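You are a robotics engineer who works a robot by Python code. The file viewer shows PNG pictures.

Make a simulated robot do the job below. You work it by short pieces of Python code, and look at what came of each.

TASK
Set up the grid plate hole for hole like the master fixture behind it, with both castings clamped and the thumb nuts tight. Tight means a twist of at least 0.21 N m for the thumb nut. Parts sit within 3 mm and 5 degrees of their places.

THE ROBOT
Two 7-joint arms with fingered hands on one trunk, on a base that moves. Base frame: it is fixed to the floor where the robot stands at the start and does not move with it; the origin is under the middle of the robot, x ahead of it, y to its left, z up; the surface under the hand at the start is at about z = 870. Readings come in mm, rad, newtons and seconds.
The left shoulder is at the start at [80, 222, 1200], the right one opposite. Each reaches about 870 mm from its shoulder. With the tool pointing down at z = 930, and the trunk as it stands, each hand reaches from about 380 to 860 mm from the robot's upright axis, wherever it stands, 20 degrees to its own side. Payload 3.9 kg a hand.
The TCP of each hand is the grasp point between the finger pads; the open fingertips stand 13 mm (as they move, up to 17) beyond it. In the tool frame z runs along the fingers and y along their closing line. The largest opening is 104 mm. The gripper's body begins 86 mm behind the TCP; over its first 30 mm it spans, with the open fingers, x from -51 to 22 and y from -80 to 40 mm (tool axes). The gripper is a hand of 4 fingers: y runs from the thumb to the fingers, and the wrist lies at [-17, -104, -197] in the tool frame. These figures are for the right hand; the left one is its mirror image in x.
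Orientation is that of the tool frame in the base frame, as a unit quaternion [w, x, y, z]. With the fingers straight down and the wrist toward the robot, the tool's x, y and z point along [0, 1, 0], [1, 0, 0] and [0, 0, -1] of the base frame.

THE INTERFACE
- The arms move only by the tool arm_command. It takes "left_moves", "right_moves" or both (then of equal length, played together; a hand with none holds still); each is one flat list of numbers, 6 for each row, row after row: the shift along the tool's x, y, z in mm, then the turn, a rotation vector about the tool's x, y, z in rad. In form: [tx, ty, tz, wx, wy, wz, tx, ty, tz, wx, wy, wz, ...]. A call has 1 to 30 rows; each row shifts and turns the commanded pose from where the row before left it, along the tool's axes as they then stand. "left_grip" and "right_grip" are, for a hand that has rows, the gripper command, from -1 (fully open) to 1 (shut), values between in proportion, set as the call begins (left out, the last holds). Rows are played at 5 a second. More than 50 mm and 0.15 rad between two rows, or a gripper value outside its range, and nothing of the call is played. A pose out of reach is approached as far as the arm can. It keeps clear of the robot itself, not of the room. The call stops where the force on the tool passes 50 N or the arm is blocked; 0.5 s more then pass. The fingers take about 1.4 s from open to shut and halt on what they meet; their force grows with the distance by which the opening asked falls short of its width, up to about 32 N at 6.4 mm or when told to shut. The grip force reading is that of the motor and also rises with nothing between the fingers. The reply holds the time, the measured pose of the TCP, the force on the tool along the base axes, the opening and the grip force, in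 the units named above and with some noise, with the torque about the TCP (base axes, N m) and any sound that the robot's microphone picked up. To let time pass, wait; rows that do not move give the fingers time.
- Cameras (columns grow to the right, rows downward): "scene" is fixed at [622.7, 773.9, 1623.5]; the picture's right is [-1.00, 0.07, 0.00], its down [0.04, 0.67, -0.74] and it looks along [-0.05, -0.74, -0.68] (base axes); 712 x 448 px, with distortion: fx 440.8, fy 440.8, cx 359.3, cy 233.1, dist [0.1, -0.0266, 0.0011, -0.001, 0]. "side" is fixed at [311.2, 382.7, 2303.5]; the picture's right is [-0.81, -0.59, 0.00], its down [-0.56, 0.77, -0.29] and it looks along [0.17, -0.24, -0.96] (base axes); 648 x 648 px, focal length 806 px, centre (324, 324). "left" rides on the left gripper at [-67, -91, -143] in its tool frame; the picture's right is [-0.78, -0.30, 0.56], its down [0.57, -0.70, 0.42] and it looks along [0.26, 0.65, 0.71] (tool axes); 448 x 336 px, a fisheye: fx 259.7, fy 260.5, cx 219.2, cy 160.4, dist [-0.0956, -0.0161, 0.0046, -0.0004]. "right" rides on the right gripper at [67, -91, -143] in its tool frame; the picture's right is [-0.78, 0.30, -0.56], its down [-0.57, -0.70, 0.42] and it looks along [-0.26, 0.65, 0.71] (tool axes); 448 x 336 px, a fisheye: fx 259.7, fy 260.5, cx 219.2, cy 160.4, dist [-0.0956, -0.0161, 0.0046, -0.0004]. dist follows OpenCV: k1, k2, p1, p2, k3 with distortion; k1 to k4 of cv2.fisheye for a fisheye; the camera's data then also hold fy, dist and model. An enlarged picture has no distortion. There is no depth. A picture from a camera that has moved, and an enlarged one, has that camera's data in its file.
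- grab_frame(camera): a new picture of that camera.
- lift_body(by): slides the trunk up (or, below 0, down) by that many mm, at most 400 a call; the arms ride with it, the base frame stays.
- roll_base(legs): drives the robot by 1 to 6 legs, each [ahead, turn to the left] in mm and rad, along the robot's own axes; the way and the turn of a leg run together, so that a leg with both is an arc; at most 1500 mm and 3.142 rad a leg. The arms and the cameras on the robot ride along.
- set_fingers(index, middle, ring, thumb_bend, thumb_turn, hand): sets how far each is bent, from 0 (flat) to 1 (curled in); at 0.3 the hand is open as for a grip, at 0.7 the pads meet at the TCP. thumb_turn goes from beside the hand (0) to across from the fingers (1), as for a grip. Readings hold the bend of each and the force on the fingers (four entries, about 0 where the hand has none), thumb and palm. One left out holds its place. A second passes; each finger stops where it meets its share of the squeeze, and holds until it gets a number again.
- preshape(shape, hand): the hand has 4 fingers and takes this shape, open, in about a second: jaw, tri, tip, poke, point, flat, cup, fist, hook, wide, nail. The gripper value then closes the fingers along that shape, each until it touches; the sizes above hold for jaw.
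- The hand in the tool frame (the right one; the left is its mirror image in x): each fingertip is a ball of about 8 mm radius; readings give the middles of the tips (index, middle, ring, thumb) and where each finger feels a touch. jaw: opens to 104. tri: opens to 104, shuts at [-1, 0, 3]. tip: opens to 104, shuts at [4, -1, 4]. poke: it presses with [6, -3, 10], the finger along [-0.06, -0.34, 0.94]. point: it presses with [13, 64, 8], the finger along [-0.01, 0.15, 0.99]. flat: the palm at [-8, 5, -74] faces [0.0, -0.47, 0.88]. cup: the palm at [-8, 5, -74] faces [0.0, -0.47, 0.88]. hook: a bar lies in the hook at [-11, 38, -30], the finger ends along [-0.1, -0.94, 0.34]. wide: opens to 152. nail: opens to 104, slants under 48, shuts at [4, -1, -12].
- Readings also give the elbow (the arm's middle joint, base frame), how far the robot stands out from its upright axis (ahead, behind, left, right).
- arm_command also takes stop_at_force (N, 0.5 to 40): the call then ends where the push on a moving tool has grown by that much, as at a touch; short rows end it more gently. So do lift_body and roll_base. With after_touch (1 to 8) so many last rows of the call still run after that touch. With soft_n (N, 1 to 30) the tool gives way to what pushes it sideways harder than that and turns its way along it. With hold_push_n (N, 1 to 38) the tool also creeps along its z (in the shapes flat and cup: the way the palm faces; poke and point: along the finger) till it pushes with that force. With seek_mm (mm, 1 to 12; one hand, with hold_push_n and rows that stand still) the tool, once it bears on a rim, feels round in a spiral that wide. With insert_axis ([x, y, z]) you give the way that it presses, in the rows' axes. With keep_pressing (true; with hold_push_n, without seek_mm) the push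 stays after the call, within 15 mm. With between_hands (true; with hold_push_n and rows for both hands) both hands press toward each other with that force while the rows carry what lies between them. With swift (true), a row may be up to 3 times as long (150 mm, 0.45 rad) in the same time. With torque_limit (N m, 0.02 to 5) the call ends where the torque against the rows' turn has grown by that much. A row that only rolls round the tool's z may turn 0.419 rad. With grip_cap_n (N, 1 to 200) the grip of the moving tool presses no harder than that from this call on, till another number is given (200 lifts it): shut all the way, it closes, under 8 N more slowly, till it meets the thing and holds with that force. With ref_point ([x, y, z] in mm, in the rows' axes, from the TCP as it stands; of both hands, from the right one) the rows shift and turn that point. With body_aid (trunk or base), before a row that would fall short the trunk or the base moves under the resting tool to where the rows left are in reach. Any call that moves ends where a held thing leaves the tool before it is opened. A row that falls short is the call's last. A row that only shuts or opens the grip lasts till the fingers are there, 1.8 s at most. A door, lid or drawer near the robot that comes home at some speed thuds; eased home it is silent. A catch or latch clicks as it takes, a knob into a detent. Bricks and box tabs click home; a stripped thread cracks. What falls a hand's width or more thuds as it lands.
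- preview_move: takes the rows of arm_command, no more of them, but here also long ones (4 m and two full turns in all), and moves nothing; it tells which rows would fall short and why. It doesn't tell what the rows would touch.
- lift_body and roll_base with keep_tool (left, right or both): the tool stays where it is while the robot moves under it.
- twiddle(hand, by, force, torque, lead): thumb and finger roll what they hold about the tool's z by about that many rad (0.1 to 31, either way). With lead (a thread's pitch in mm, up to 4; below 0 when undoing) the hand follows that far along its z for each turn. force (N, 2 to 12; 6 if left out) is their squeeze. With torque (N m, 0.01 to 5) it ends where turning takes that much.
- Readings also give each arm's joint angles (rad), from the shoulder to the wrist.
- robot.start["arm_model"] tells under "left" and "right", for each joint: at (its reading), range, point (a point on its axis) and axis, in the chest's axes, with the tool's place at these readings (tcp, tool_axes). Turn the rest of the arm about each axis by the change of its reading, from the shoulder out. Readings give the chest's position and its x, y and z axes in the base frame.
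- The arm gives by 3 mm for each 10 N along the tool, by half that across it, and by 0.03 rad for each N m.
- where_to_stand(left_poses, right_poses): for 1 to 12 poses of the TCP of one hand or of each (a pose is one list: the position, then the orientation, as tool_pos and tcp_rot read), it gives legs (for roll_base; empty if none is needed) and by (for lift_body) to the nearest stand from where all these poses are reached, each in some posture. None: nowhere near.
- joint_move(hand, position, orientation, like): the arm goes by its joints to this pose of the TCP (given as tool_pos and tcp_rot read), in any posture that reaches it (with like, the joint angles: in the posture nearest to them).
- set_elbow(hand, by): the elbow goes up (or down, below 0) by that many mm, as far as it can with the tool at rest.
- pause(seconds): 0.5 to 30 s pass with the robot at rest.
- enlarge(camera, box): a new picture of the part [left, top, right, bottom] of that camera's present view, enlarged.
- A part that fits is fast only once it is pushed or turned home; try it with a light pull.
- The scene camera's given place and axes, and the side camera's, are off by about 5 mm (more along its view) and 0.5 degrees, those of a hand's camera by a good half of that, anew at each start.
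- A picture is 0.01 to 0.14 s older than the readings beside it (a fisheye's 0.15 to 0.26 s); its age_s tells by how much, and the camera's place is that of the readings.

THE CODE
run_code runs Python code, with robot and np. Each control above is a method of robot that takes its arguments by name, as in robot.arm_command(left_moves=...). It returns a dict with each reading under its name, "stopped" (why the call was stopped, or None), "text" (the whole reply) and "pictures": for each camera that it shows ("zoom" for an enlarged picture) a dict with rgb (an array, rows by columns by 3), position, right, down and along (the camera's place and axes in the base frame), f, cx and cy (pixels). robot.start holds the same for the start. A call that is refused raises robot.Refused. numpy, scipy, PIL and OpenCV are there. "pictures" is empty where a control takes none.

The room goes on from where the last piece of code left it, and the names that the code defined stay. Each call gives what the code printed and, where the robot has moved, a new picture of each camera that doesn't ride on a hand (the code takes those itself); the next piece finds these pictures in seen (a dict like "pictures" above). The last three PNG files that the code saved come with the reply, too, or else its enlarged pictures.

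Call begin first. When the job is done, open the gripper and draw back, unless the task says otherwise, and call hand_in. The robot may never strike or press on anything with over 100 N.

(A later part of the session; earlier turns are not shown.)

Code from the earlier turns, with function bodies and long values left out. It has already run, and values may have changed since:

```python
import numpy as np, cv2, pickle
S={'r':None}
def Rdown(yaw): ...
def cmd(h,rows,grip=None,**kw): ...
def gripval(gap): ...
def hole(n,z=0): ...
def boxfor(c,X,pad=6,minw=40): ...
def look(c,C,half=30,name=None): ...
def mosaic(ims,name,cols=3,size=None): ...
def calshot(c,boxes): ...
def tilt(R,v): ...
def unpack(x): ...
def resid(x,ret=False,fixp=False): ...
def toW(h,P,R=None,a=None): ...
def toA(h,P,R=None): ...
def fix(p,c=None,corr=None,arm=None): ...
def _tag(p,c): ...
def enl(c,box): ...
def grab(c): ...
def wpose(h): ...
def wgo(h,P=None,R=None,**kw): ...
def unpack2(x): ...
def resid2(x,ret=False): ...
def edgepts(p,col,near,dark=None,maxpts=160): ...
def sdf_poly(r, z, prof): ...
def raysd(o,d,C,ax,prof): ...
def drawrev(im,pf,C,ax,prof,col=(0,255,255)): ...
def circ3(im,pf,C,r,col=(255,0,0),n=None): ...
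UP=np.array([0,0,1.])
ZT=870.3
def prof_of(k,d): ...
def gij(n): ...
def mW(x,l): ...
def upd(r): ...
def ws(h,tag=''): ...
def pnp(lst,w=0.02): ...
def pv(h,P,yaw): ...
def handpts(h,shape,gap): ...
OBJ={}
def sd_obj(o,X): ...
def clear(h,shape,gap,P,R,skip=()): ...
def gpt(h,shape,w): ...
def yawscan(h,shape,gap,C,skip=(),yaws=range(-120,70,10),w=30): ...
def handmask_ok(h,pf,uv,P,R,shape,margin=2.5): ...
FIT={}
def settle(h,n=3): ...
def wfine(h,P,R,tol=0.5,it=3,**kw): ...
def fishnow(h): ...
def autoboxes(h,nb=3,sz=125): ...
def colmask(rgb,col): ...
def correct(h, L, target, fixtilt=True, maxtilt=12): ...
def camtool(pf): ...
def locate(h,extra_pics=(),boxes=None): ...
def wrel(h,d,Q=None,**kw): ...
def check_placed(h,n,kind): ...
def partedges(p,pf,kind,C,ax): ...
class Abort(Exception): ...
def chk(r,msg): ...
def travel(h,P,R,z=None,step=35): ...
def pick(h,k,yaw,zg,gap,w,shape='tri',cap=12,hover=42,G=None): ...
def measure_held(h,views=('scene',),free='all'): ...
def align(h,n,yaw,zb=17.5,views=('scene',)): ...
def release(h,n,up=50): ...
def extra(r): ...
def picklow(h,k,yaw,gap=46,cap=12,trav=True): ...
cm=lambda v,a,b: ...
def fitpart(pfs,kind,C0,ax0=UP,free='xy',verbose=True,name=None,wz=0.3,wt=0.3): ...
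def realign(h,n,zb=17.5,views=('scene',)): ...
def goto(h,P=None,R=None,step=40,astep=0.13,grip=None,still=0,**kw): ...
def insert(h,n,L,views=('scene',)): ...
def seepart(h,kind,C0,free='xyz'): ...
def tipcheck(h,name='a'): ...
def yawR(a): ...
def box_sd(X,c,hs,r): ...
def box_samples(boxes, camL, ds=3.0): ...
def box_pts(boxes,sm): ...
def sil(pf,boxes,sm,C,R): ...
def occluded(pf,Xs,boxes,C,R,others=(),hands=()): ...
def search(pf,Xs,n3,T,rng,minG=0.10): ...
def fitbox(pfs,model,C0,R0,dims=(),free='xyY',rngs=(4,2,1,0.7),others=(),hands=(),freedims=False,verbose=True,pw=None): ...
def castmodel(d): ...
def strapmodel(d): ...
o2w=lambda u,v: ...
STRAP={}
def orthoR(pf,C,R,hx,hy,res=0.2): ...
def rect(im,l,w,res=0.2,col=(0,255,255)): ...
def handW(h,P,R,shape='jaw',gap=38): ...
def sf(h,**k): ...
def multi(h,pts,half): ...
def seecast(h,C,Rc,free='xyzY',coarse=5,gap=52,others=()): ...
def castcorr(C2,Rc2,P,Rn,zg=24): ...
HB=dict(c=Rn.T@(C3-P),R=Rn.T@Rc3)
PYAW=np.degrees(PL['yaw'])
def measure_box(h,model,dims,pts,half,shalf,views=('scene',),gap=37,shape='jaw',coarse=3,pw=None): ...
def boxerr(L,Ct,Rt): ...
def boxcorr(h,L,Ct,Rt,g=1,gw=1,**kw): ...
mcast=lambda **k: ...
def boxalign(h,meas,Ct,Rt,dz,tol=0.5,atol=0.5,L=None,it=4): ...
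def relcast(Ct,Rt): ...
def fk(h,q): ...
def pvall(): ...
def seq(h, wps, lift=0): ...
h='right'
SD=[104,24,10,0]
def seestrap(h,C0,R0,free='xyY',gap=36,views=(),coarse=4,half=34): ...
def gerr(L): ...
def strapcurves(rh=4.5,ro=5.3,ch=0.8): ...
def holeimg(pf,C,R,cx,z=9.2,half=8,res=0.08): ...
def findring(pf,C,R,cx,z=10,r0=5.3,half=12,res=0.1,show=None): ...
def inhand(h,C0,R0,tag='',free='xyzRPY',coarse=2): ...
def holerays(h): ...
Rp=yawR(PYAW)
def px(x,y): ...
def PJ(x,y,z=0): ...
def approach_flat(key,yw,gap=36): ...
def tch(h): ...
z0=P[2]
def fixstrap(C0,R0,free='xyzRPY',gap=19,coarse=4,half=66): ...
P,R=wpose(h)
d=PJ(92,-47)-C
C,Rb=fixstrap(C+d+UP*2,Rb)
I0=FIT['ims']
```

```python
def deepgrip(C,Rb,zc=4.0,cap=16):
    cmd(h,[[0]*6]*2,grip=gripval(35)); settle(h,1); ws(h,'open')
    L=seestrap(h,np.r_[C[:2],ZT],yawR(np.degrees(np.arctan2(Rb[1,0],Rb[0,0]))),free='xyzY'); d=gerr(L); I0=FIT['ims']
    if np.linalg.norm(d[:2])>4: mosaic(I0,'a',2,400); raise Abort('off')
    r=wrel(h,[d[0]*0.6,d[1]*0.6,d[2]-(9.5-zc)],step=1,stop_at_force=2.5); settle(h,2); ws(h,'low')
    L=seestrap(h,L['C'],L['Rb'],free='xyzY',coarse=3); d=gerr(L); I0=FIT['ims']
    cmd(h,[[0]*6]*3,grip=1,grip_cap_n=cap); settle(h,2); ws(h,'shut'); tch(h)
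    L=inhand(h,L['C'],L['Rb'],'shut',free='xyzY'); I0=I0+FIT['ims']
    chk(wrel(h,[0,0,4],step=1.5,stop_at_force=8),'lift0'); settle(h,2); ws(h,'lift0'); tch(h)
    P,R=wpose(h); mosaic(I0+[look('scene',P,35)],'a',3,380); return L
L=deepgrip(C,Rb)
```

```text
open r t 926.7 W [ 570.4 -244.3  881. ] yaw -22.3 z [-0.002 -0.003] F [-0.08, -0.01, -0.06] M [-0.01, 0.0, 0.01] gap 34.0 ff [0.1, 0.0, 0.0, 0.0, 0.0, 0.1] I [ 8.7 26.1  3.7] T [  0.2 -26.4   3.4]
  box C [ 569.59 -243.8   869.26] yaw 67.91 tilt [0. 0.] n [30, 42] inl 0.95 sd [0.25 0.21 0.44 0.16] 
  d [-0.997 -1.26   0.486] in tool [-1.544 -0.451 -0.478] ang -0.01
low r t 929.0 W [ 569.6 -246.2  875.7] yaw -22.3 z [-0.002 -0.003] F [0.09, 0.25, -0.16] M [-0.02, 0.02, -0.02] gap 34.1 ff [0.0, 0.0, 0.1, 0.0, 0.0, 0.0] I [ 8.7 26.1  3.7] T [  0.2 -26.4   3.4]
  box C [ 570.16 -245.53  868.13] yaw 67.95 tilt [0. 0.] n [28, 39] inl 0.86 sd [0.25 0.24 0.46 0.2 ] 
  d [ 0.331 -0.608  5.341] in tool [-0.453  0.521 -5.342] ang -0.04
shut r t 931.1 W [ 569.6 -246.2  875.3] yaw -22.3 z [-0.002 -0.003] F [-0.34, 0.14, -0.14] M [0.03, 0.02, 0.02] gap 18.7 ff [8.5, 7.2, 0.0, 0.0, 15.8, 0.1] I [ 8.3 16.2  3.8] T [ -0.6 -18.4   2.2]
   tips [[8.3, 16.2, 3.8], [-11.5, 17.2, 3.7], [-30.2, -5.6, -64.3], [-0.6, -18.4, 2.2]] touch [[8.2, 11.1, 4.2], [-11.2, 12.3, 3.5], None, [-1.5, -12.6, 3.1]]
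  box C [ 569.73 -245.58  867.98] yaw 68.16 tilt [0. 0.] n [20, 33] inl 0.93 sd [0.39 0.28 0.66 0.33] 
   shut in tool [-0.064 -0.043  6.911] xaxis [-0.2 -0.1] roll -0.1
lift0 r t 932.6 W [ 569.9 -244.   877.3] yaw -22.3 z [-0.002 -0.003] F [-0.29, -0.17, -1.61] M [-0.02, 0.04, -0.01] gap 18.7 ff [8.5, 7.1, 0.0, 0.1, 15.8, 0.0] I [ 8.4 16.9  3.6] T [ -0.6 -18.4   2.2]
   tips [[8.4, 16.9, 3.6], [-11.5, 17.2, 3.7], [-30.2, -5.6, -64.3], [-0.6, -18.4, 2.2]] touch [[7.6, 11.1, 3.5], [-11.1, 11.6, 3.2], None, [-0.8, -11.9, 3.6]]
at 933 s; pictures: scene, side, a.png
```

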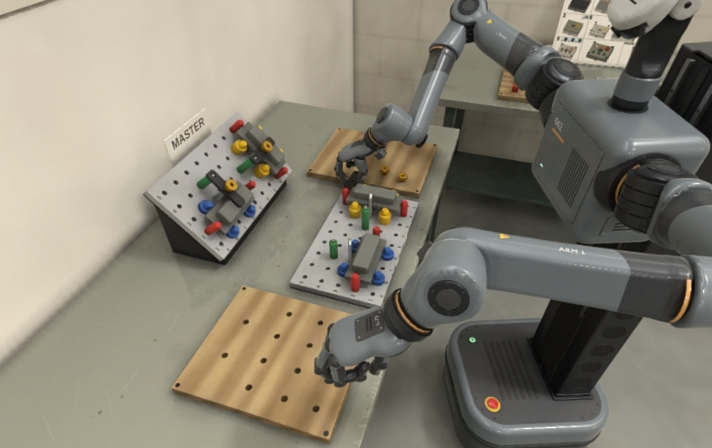

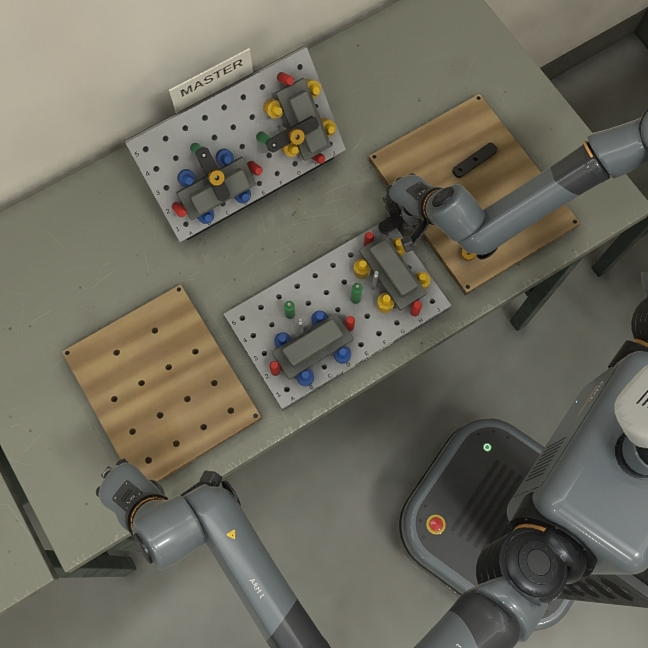

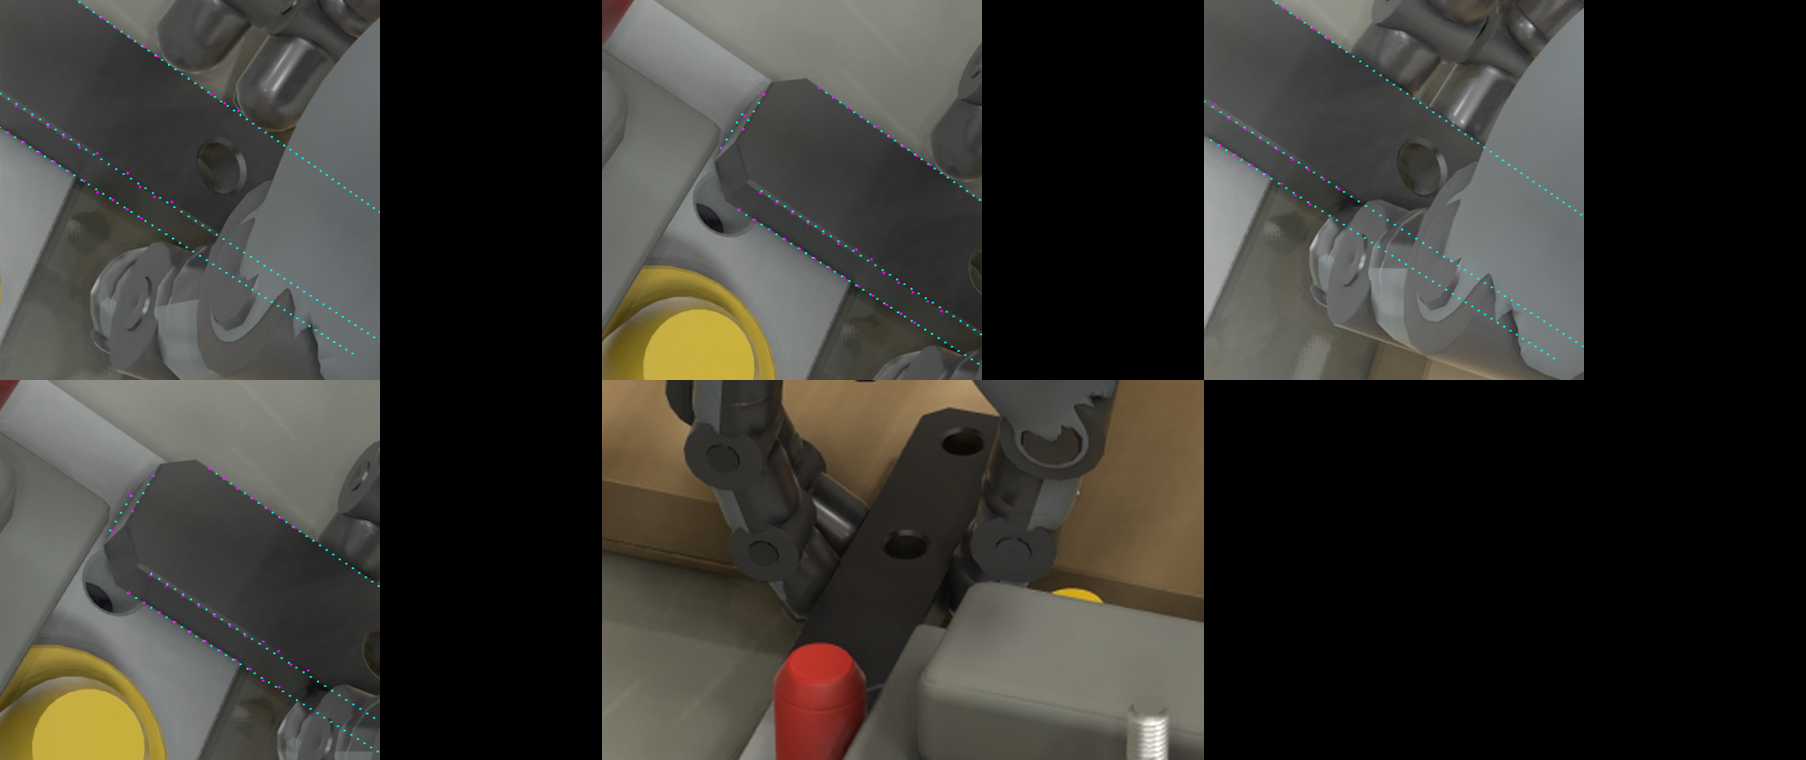

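```python
for k in range(2):
    chk(wrel(h,[0,0,14],step=14),'s'); chk(wrel(h,[0,0,-14],step=7,still=1),'s')
ws(h,'shaken'); tch(h)
ff=S['r'][h+'_finger forces']
if ff[4]<14: raise Abort('grip decays')
HB.update(c=np.array([0,0,6.9]),R=np.array([[1.,0,0],[0,-1,0],[0,0,-1]]))
Ct=hole('C3',48); Rt=yawR(PYAW+180); R=Rt@HB['R'].T; print(np.degrees(np.arctan2(R[1,1],R[0,1])))
Pt=Ct-R@HB['c']
chk(wrel(h,[0,0,20],step=5,stop_at_force=6),'up0'); chk(wrel(h,[0,0,100],step=10),'up'); ws(h,'up')
chk(wgo(h,Pt+UP*72,R,step=20,astep=0.09),'carry'); ws(h,'carried'); tch(h)
chk(wgo(h,Pt+UP*32,R,step=5,still=3,stop_at_force=4),'hover'); ws(h,'hover')
def mstrap(views=('scene','side'),coarse=2):
    s=np.sign(HB['R'][0,0]); L=measure_box(h,strapmodel,SD,[(0,0,7),(36*s,0,7)],34,62,views=views,gap=20,shape='tri',coarse=coarse,pw=[0.02,0.02,0.1,0.2,0.2,0.05]); return L
L=mstrap(); boxerr(L,Ct,Rt)
mosaic(FIT['ims'],'a',2,450)
```

```text
shaken r t 935.7 W [ 569.6 -247.   880.5] yaw -22.3 z [-0.005 -0.002] F [0.9, -0.4, -1.9] M [0.01, 0.02, 0.04] gap 18.4 ff [8.6, 6.3, 0.0, 0.0, 14.9, 0.0] I [ 8.2 15.9  3.6] T [ -0.5 -18.    3.2]
   tips [[8.2, 15.9, 3.6], [-11.5, 17.2, 3.7], [-30.4, -4.8, -64.7], [-0.5, -18.0, 3.2]] touch [[7.9, 10.6, 4.4], [-10.7, 11.0, 3.5], None, [0.8, -13.6, 2.6]]
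67.99756746731907
up r t 939.8 W [ 566.9 -244.9  999.1] yaw -22.3 z [-0.003 -0.001] F [1.0, -0.1, -1.7] M [0.0, -0.04, -0.02] gap 18.4 ff [8.4, 6.3, 0.0, 0.0, 14.6, 0.0] I [ 8.2 15.9  3.6] T [ -0.2 -19.1   3.4]
carried r t 944.0 W [ 591.3   51.9 1001. ] yaw 68.4 z [-0.     0.006] F [1.2, -0.5, -2.7] M [0.0, -0.01, -0.03] gap 18.4 ff [8.3, 6.7, 0.0, 0.1, 15.0, 0.0] I [ 8.2 15.9  3.6] T [ -1.2 -18.6   3.1]
   tips [[8.2, 15.9, 3.6], [-11.5, 17.2, 3.7], [-30.4, -4.8, -64.7], [-1.2, -18.6, 3.1]] touch [[7.9, 10.7, 3.9], [-10.9, 11.9, 3.4], None, [-0.5, -13.5, 2.1]]
hover r t 946.6 W [594.7  56.6 955.8] yaw 67.7 z [-0.002 -0.004] F [0.03, -0.11, -1.66] M [-0.02, 0.02, -0.01] gap 18.5 ff [9.3, 6.0, 0.0, 0.0, 15.3, 0.0] I [ 8.2 15.9  3.6] T [  0.6 -18.1   1.9]
  locate n 13 rms 0.069 dTCP [ 3.  -0.7 -1.1] drot [-0.37  0.77  0.07]
  box C [596.04  55.29 948.75] yaw 157.48 tilt [1.3  2.72] n [18, 33, 32, 28] inl 0.94 sd [0.15 0.11 0.12 0.24 0.22 0.15] 
  in tool [ 0.206 -0.698  5.717]
  err(part axes) [  3.79   3.21 -30.47] rot deg [-3.01  0.17  0.51]
at 947 s; pictures: scene, side, a.png
```

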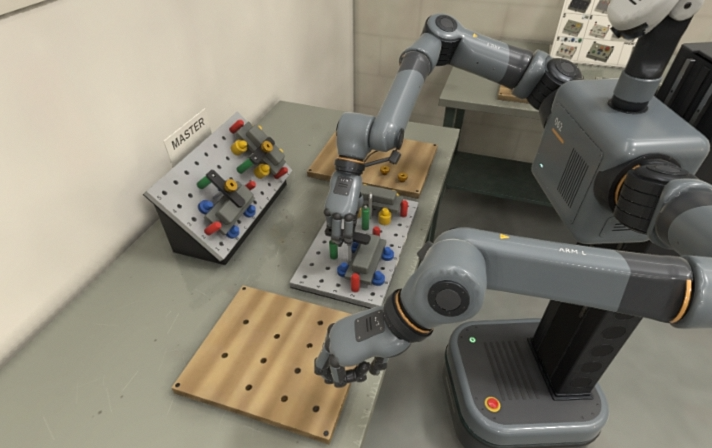

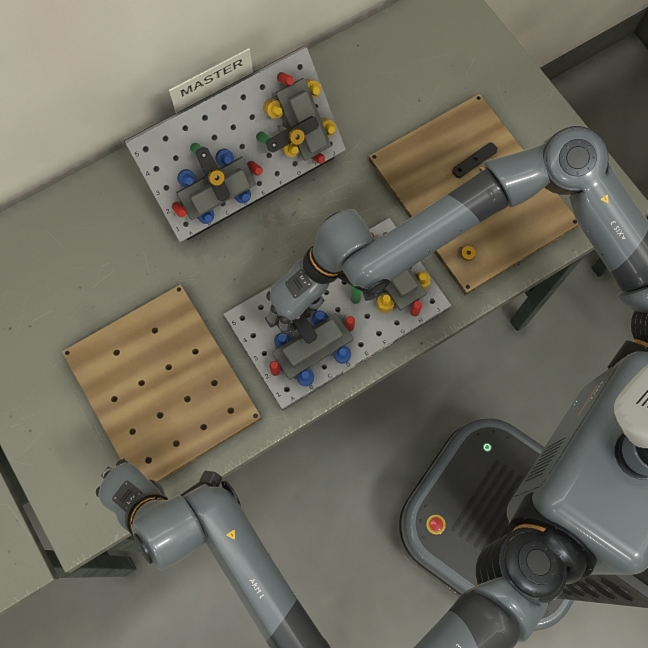

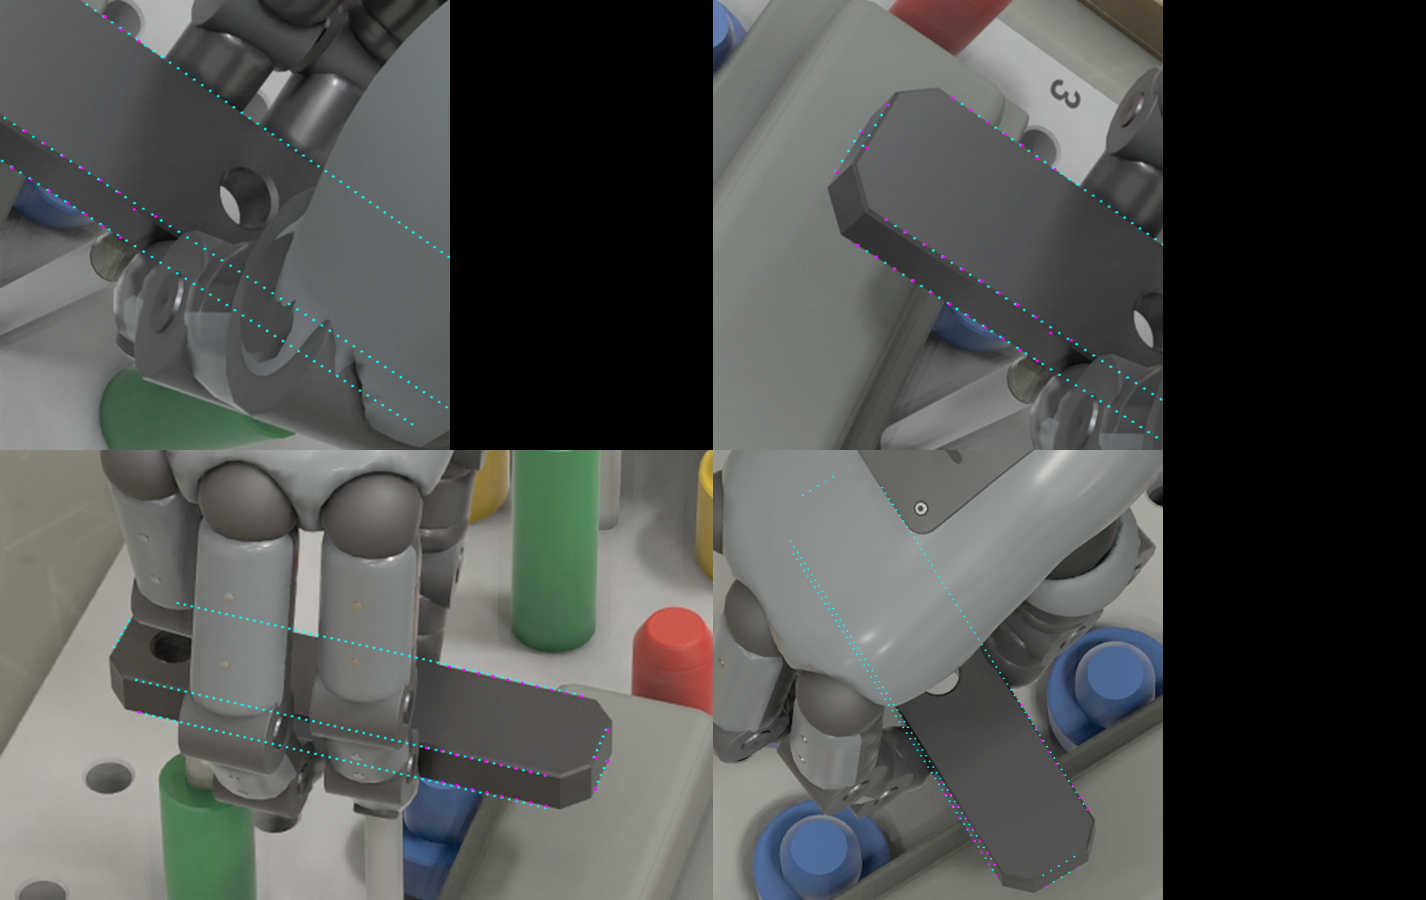

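```python
L=boxalign(h,mstrap,Ct,Rt,26,tol=0.45,atol=0.5,L=L,it=5)
ws(h); mosaic(FIT['ims'],'a',2,450)
```

```text
err(part axes) [ 3.79  3.21 -4.47] rot deg [-3.01  0.17  0.51]
  locate n 13 rms 0.079 dTCP [ 3.6  0.1 -1.8] drot [-0.33  0.73  0.03]
  box C [591.2   53.49 944.28] yaw 157.74 tilt [-0.14 -0.1 ] n [18, 33, 33, 28] inl 0.87 sd [0.11 0.1  0.1  0.23 0.2  0.14] 
  in tool [ 0.102 -0.605  5.779]
  err(part axes) [-0.02 -0.27 -0.  ] rot deg [ 0.15 -0.09  0.26]
 r t 948.1 W [587.4  52.4 950.4] yaw 68.2 z [0.019 0.041] F [-0.19, -0.08, -1.91] M [-0.02, 0.03, -0.01] gap 18.5 ff [9.3, 6.0, 0.0, 0.1, 15.4, 0.0] I [ 8.2 15.9  3.6] T [  0.6 -18.1   1.9]
at 948 s; pictures: scene, side, a.png
```

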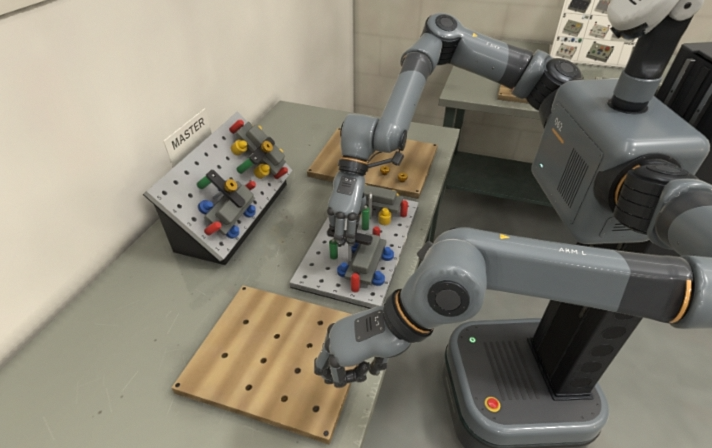

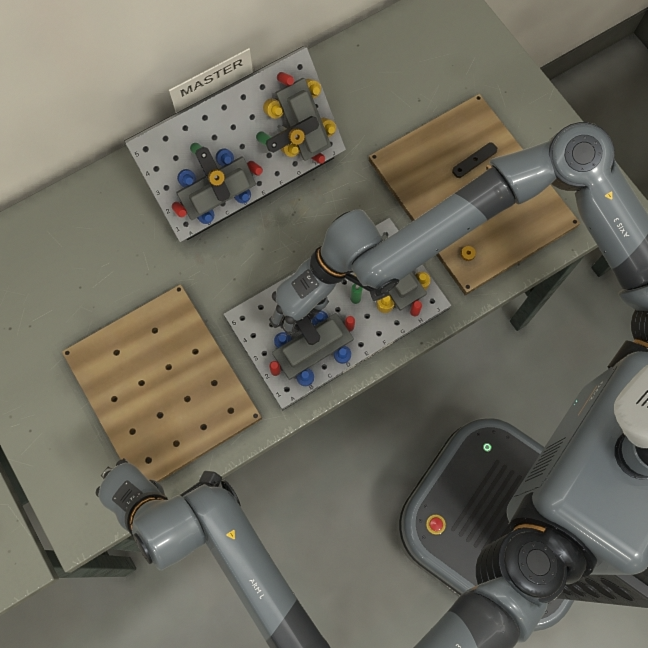

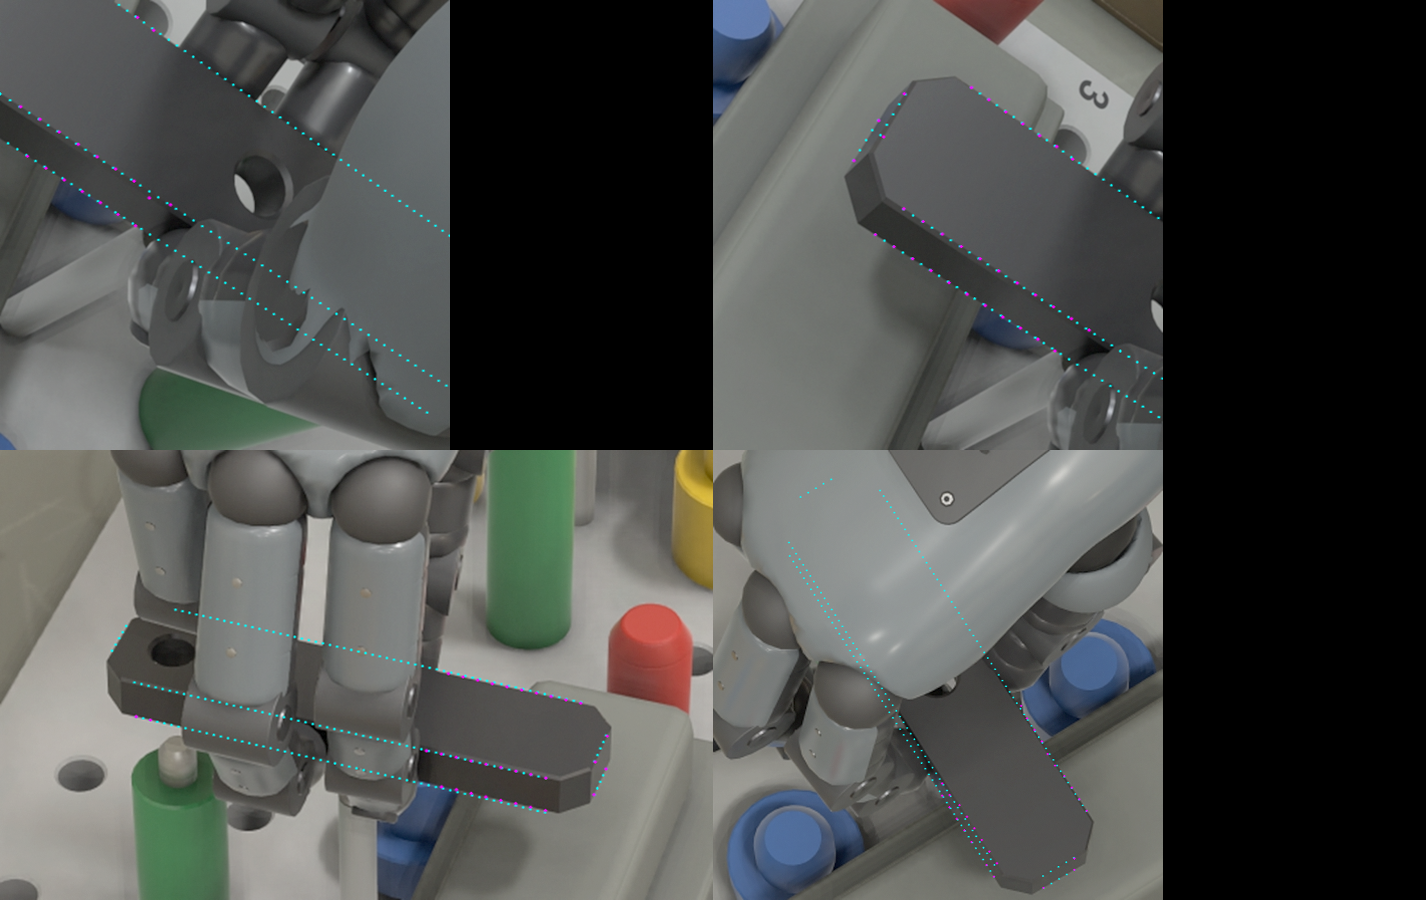

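```python
r=wrel(h,[0,0,-14],step=1.0,stop_at_force=4); settle(h,3); ws(h,'in1')
L=mstrap(); e,w=boxerr(L,Ct,Rt); mosaic(FIT['ims'],'a',2,450)
if not r['stopped'] and np.linalg.norm(e[:2])<1.2 and abs(np.degrees(w[2]))<1.2:
    r=wrel(h,[0,0,e[2]-2.5],step=1.0,stop_at_force=4); settle(h,3); ws(h,'in2')
    L=mstrap(); e,w=boxerr(L,Ct,Rt); mosaic(FIT['ims'],'a',2,450)
```

```text
in1 r t 951.9 W [589.2  53.5 935.5] yaw 68.2 z [0.019 0.041] F [-0.69, -1.23, -1.94] M [0.02, 0.02, -0.01] gap 17.3 ff [8.0, 5.8, 0.1, 0.0, 15.3, 0.1] I [ 8.2 15.9  3.6] T [ -0.2 -18.8   2.2]
  locate n 11 rms 0.073 dTCP [ 3.3 -0.2 -1.6] drot [-0.33  0.71  0.09]
  box C [592.16  54.04 929.21] yaw 158.37 tilt [-0.02 -0.96] n [17, 31, 33, 29] inl 0.84 sd [0.13 0.12 0.14 0.27 0.24 0.18] 
  in tool [-0.054 -0.79   6.184]
  err(part axes) [  0.66   0.59 -10.93] rot deg [ 0.9   0.33 -0.37]
STOPPED stopped in row 14 (right hand): the force on the tool changed by as mu
in2 r t 955.9 W [588.5  53.6 924.7] yaw 68.2 z [0.019 0.041] F [-0.79, -1.24, -0.72] M [-0.01, 0.02, -0.02] gap 16.6 ff [8.1, 6.2, 0.0, 0.1, 15.5, 0.0] I [ 8.2 15.9  3.6] T [ -0.2 -18.8   2.2]
  locate n 13 rms 0.073 dTCP [ 2.9 -1.  -0.5] drot [-0.19  0.63  0.06]
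  box C [592.1   54.32 919.27] yaw 158.31 tilt [-1.28 -2.08] n [19, 33, 33, 30] inl 0.78 sd [0.1  0.1  0.12 0.37 0.19 0.16] 
  in tool [-0.095 -0.328  6.322]
  err(part axes) [ 0.5   0.83 -0.99] rot deg [ 2.41 -0.42 -0.32]
at 956 s; pictures: scene, side, a.png
```

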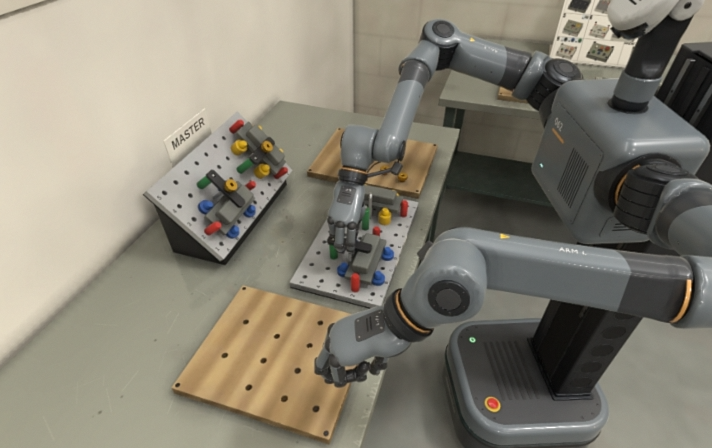

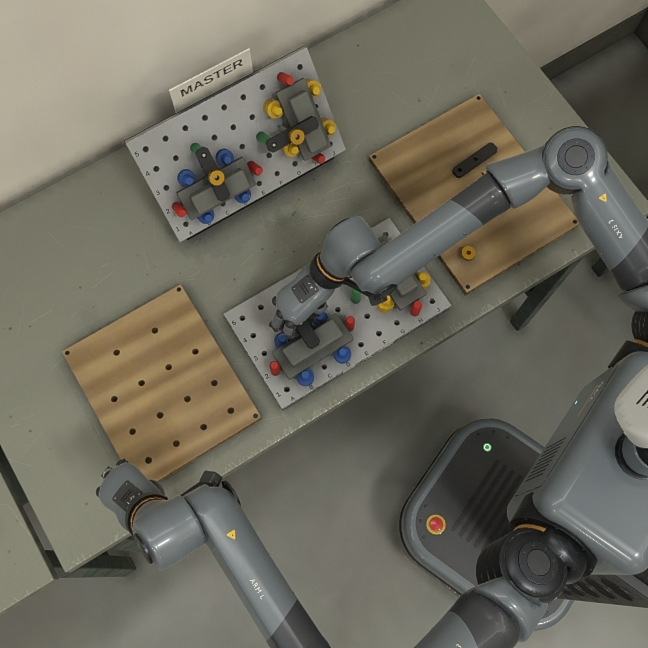

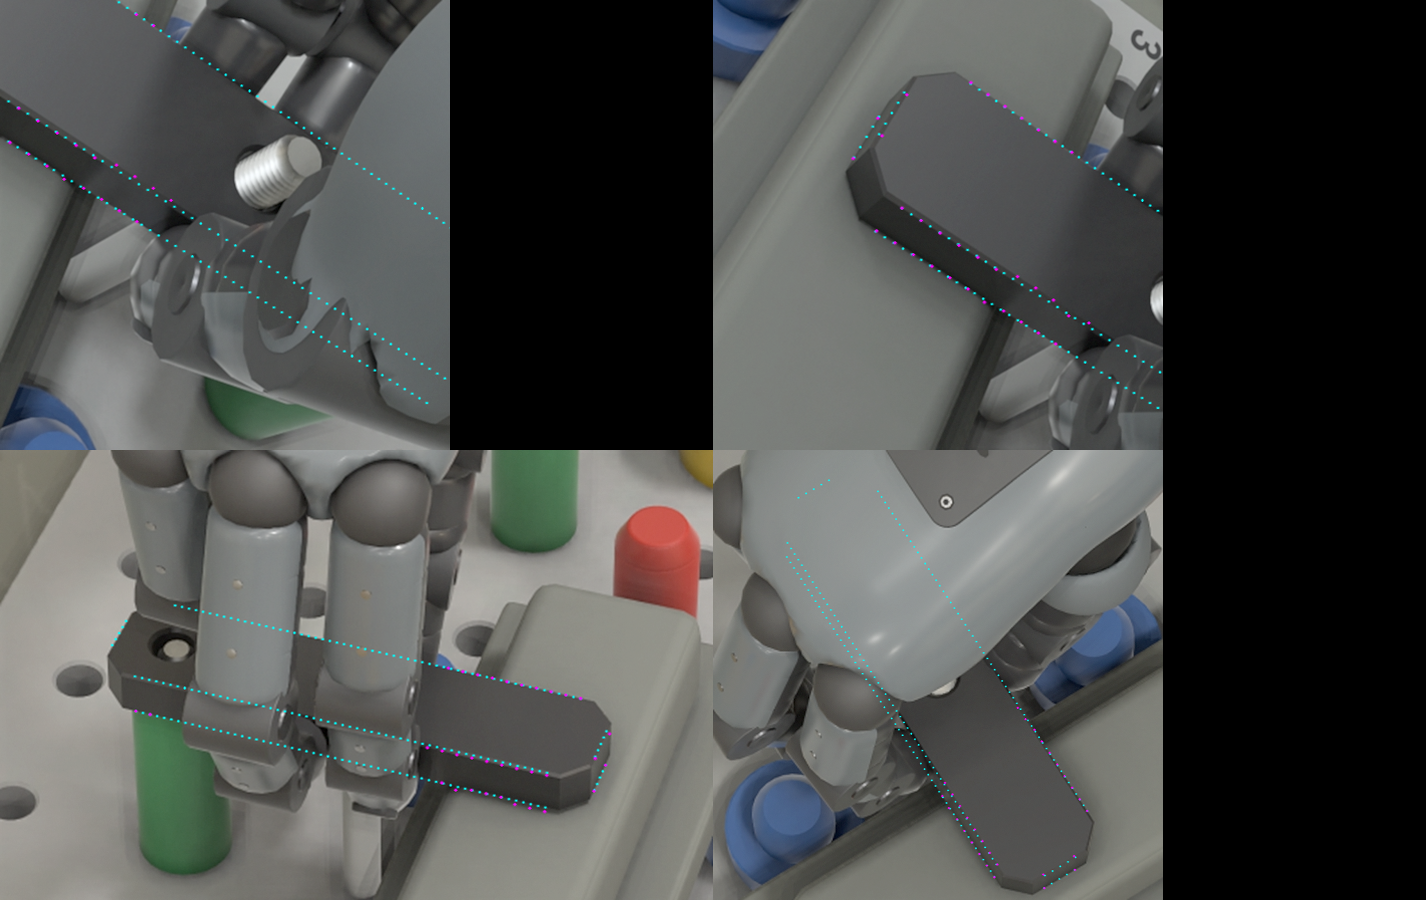

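```python
def relstrap(name,Ct,Rt):
    cmd(h,[[0]*6]*2,grip=gripval(36)); settle(h,1); ws(h,'open')
    chk(wrel(h,[0,0,55],step=5,stop_at_force=4),'retreat'); settle(h,2)
    ps=multi(h,[Ct+Rt@np.array([x,0,7.]) for x in (-30,30)],38); L=locate(h,ps); pfs=[L['app'](p) for p in ps]+[fix(look('scene',Ct+UP*5,62))]
    C,R=fitbox(pfs,strapmodel,Ct,Rt,SD,'xyzRPY',hands=[handW(h,L['P'],L['R'],'tri',36)],coarse=2,pw=[0.02,0.02,0.1,0.2,0.2,0.05])
    boxerr(dict(C=C,Rb=R),Ct,Rt); OBJ[name]=('box',C+UP*5,R,(52,12,5)); mosaic(FIT['ims'],'a',3,390); return C,R
SC1=relstrap('strap1',Ct,Rt)
```

```text
open r t 957.8 W [587.8  54.3 925.8] yaw 68.2 z [0.019 0.041] F [-0.02, 0.4, 0.63] M [-0.01, 0.01, 0.0] gap 35.0 ff [0.0, 0.0, 0.0, 0.0, 0.1, 0.0] I [ 8.7 26.5  3.9] T [ -0.9 -26.9   2.8]
  locate n 15 rms 0.069 dTCP [ 4.1  0.5 -0.2] drot [-0.29  0.72 -0.  ]
  box C [591.96  53.94 918.89] yaw 157.85 tilt [0.54 1.33] n [29, 54, 77] inl 0.86 sd [0.1  0.07 0.08 0.32 0.13 0.08] 
  err(part axes) [ 0.51  0.42 -0.61] rot deg [-1.44  0.    0.15]
at 961 s; pictures: scene, side, a.png
```

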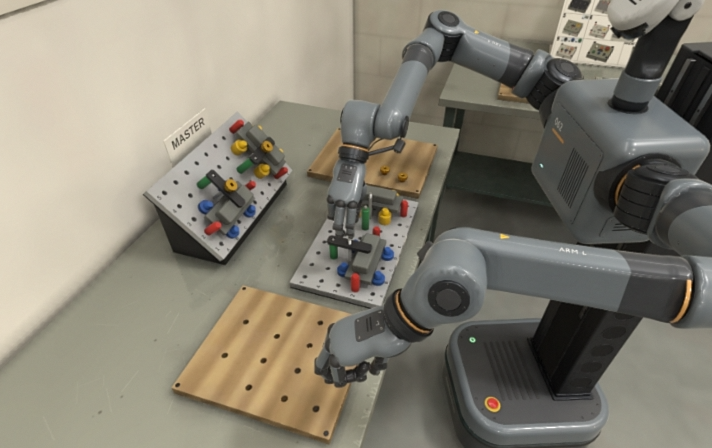

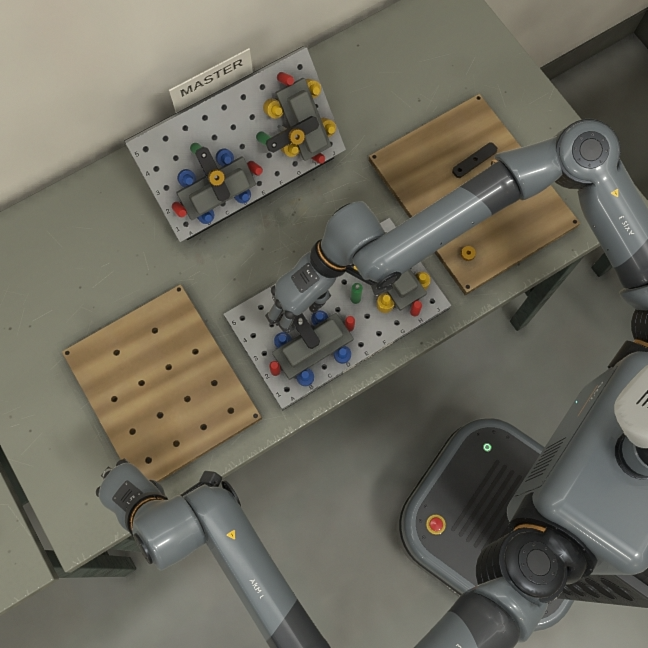

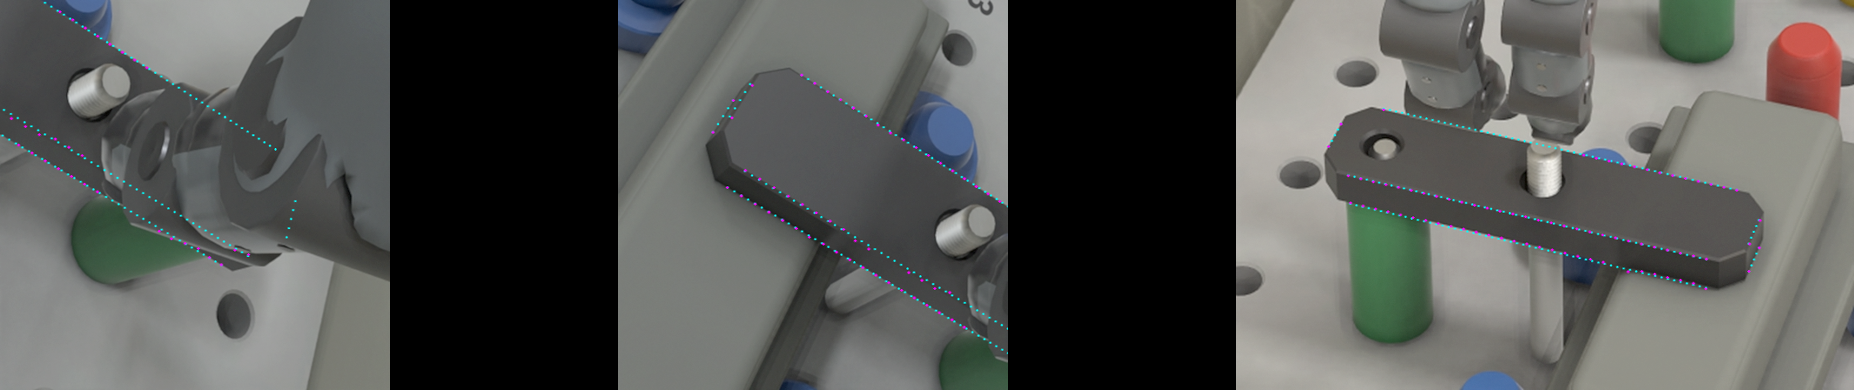

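```python
chk(wrel(h,[0,0,30],step=15),'up')
P,R=wpose(h); chk(wgo(h,np.r_[STRAP['s2'][0][:2],1010],Rdown(-17.2),step=30,astep=0.12),'go')
L=approach_flat('s2',-17.2)
mosaic(FIT['ims']+[look('scene',L['C']+UP*8,45)],'a',3,380)
```

```text
r t 968.9 W [ 524.  -432.2  924.5] yaw -17.3 z [-0.007  0.001] F [-0.36, 0.02, 0.12] M [0.01, -0.02, 0.02] gap 35.0 ff [0.0, 0.1, 0.0, 0.0, 0.0, 0.1] I [ 8.7 26.5  3.9] T [ -0.9 -26.9   2.8]
  box C [ 523.66 -432.36  870.3 ] yaw -107.06 tilt [0. 0.] n [44, 49] inl 1.00 sd [0.08 0.16 0.14] 
  d [ -1.064  -1.608 -41.584] in tool [-1.758 -0.257 41.591] ang 0.18
  box C [ 522.7  -430.28  870.3 ] yaw -107.07 tilt [0. 0.] n [38, 45] inl 0.97 sd [0.07 0.14 0.13] 
  d [ 0.025  2.526 -8.227] in tool [ 2.43  -0.665  8.229] ang 0.26
STOPPED stopped in row 17 (right hand): the force on the tool changed by as mu
touch r t 977.3 W [ 520.2 -435.   880.4] yaw -17.3 z [-0.007  0.001] F [-0.24, 0.22, 0.11] M [-0.03, -0.02, -0.02] gap 37.5 ff [0.1, 0.1, 0.0, 0.0, 0.1, 0.0] I [ 8.7 26.5  3.9] T [ -1.3 -27.1   1.7]
  box C [ 523.41 -431.92  867.78] yaw -106.75 tilt [0. 0.] n [38, 44] inl 0.95 sd [0.23 0.18 0.41 0.15] 
  d [0.999 0.792 0.308] in tool [ 1.052  0.717 -0.315] ang 0.50
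Traceback (most recent call last):
  File "code115", line 3, in <module>
    L=approach_flat('s2',-17.2)
  File "code106", line 12, in approach_flat
    L=seestrap(h,L['C'],L['Rb'],free='xyzY'); d=gerr(L); print(S['r']['right_fingertips'],S['r']['right_touch'])
                                                                                          ~~~~~~^^^^^^^^^^^^^^^
KeyError: 'right_touch'
at 977 s; pictures: scene, side, 2075_zoom.png, 2080_zoom.png, 2082_zoom.png
```

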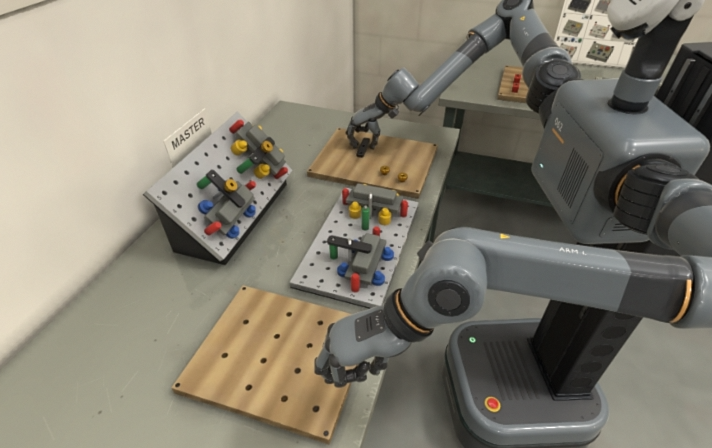

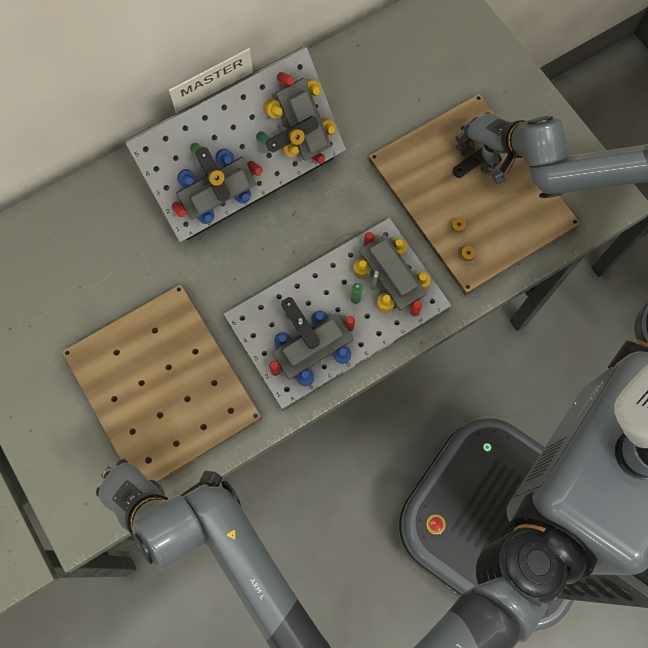

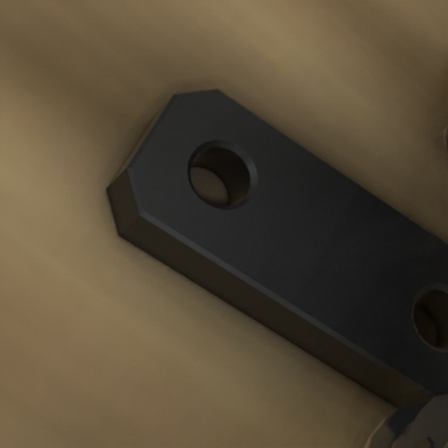

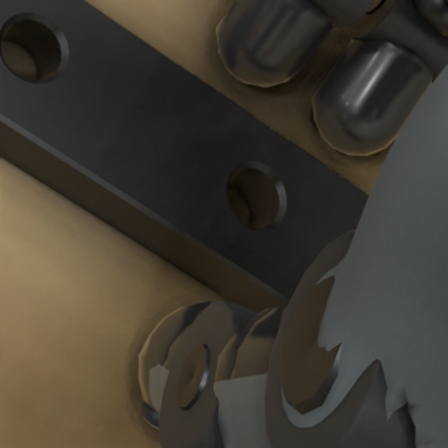

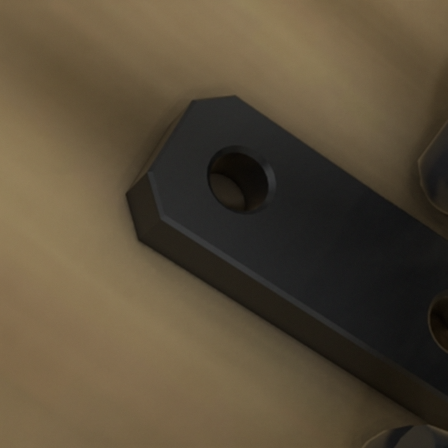

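```python
def tch(h): print('   tips',S['r'][h+'_fingertips'],'touch',S['r'].get(h+'_touch'))
cmd(h,[[0]*6]*4,grip=1,grip_cap_n=8,hold_push_n=3); settle(h,1); ws(h,'shut'); tch(h)
chk(wrel(h,[0,0,4.5],step=1.5,stop_at_force=8),'lift0'); settle(h,2); ws(h,'lift0'); tch(h)
P,R=wpose(h); z0=P[2]
r=wgo(h,np.r_[PJ(93,-104)[:2],z0+0.5],Rdown(-22),step=6,astep=0.07,stop_at_force=5); settle(h,2); ws(h,'moved'); tch(h)
P,R=wpose(h); C,Rb=fixstrap(P+R@np.array([1,-1,12.]),yawR(-112)); print('rel',Rp.T@(C-hole('J3')))
mosaic(FIT['ims'],'a',2,450)
```

```text
shut r t 979.7 W [ 520.3 -434.9  880.3] yaw -17.2 z [-0.004  0.001] F [0.73, 0.06, 2.88] M [0.0, -0.07, -0.01] gap 20.5 ff [4.9, 3.7, 0.0, 0.0, 7.0, 0.0] I [ 7.6 16.9  4.2] T [ -0.8 -20.5   2.9]
   tips [[7.6, 16.9, 4.2], [-11.3, 15.7, 4.5], [-29.4, -5.0, -63.2], [-0.8, -20.5, 2.9]] touch [[10.6, 12.8, 5.8], [-11.4, 9.2, 4.4], None, [-0.7, -13.8, 2.5]]
lift0 r t 981.3 W [ 521.3 -435.   882.7] yaw -17.3 z [-0.008 -0.   ] F [-0.13, 0.41, -1.91] M [-0.04, 0.02, -0.03] gap 20.4 ff [2.9, 3.1, 0.0, 0.1, 5.8, 0.0] I [ 8.1 16.6  3.8] T [ -0.8 -20.5   2.9]
   tips [[8.1, 16.6, 3.8], [-11.3, 15.7, 4.5], [-29.0, -5.1, -64.1], [-0.8, -20.5, 2.9]] touch [[8.1, 11.2, 4.1], [-10.9, 9.7, 4.5], None, [-0.8, -13.7, 3.9]]
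moved r t 987.7 W [ 548.4 -299.5  882.7] yaw -22.1 z [0.    0.001] F [0.28, -0.09, -1.59] M [0.02, -0.03, 0.01] gap 20.3 ff [3.0, 3.1, 0.1, 0.1, 5.8, 0.0] I [ 8.1 16.6  3.8] T [ -0.8 -20.5   2.9]
   tips [[8.1, 16.6, 3.8], [-11.3, 15.7, 4.5], [-29.0, -5.1, -64.1], [-0.8, -20.5, 2.9]] touch [[8.6, 10.8, 3.8], [-10.3, 10.1, 4.1], None, [0.2, -13.4, 4.1]]
  box C [ 550.39 -296.86  871.39] yaw -113.21 tilt [-3.86  1.09] n [42, 36] inl 0.98 sd [0.34 0.25 0.73 0.75 0.46 0.38] 
rel [  93.394 -100.404    1.108]
at 988 s; pictures: scene, side, a.png
```

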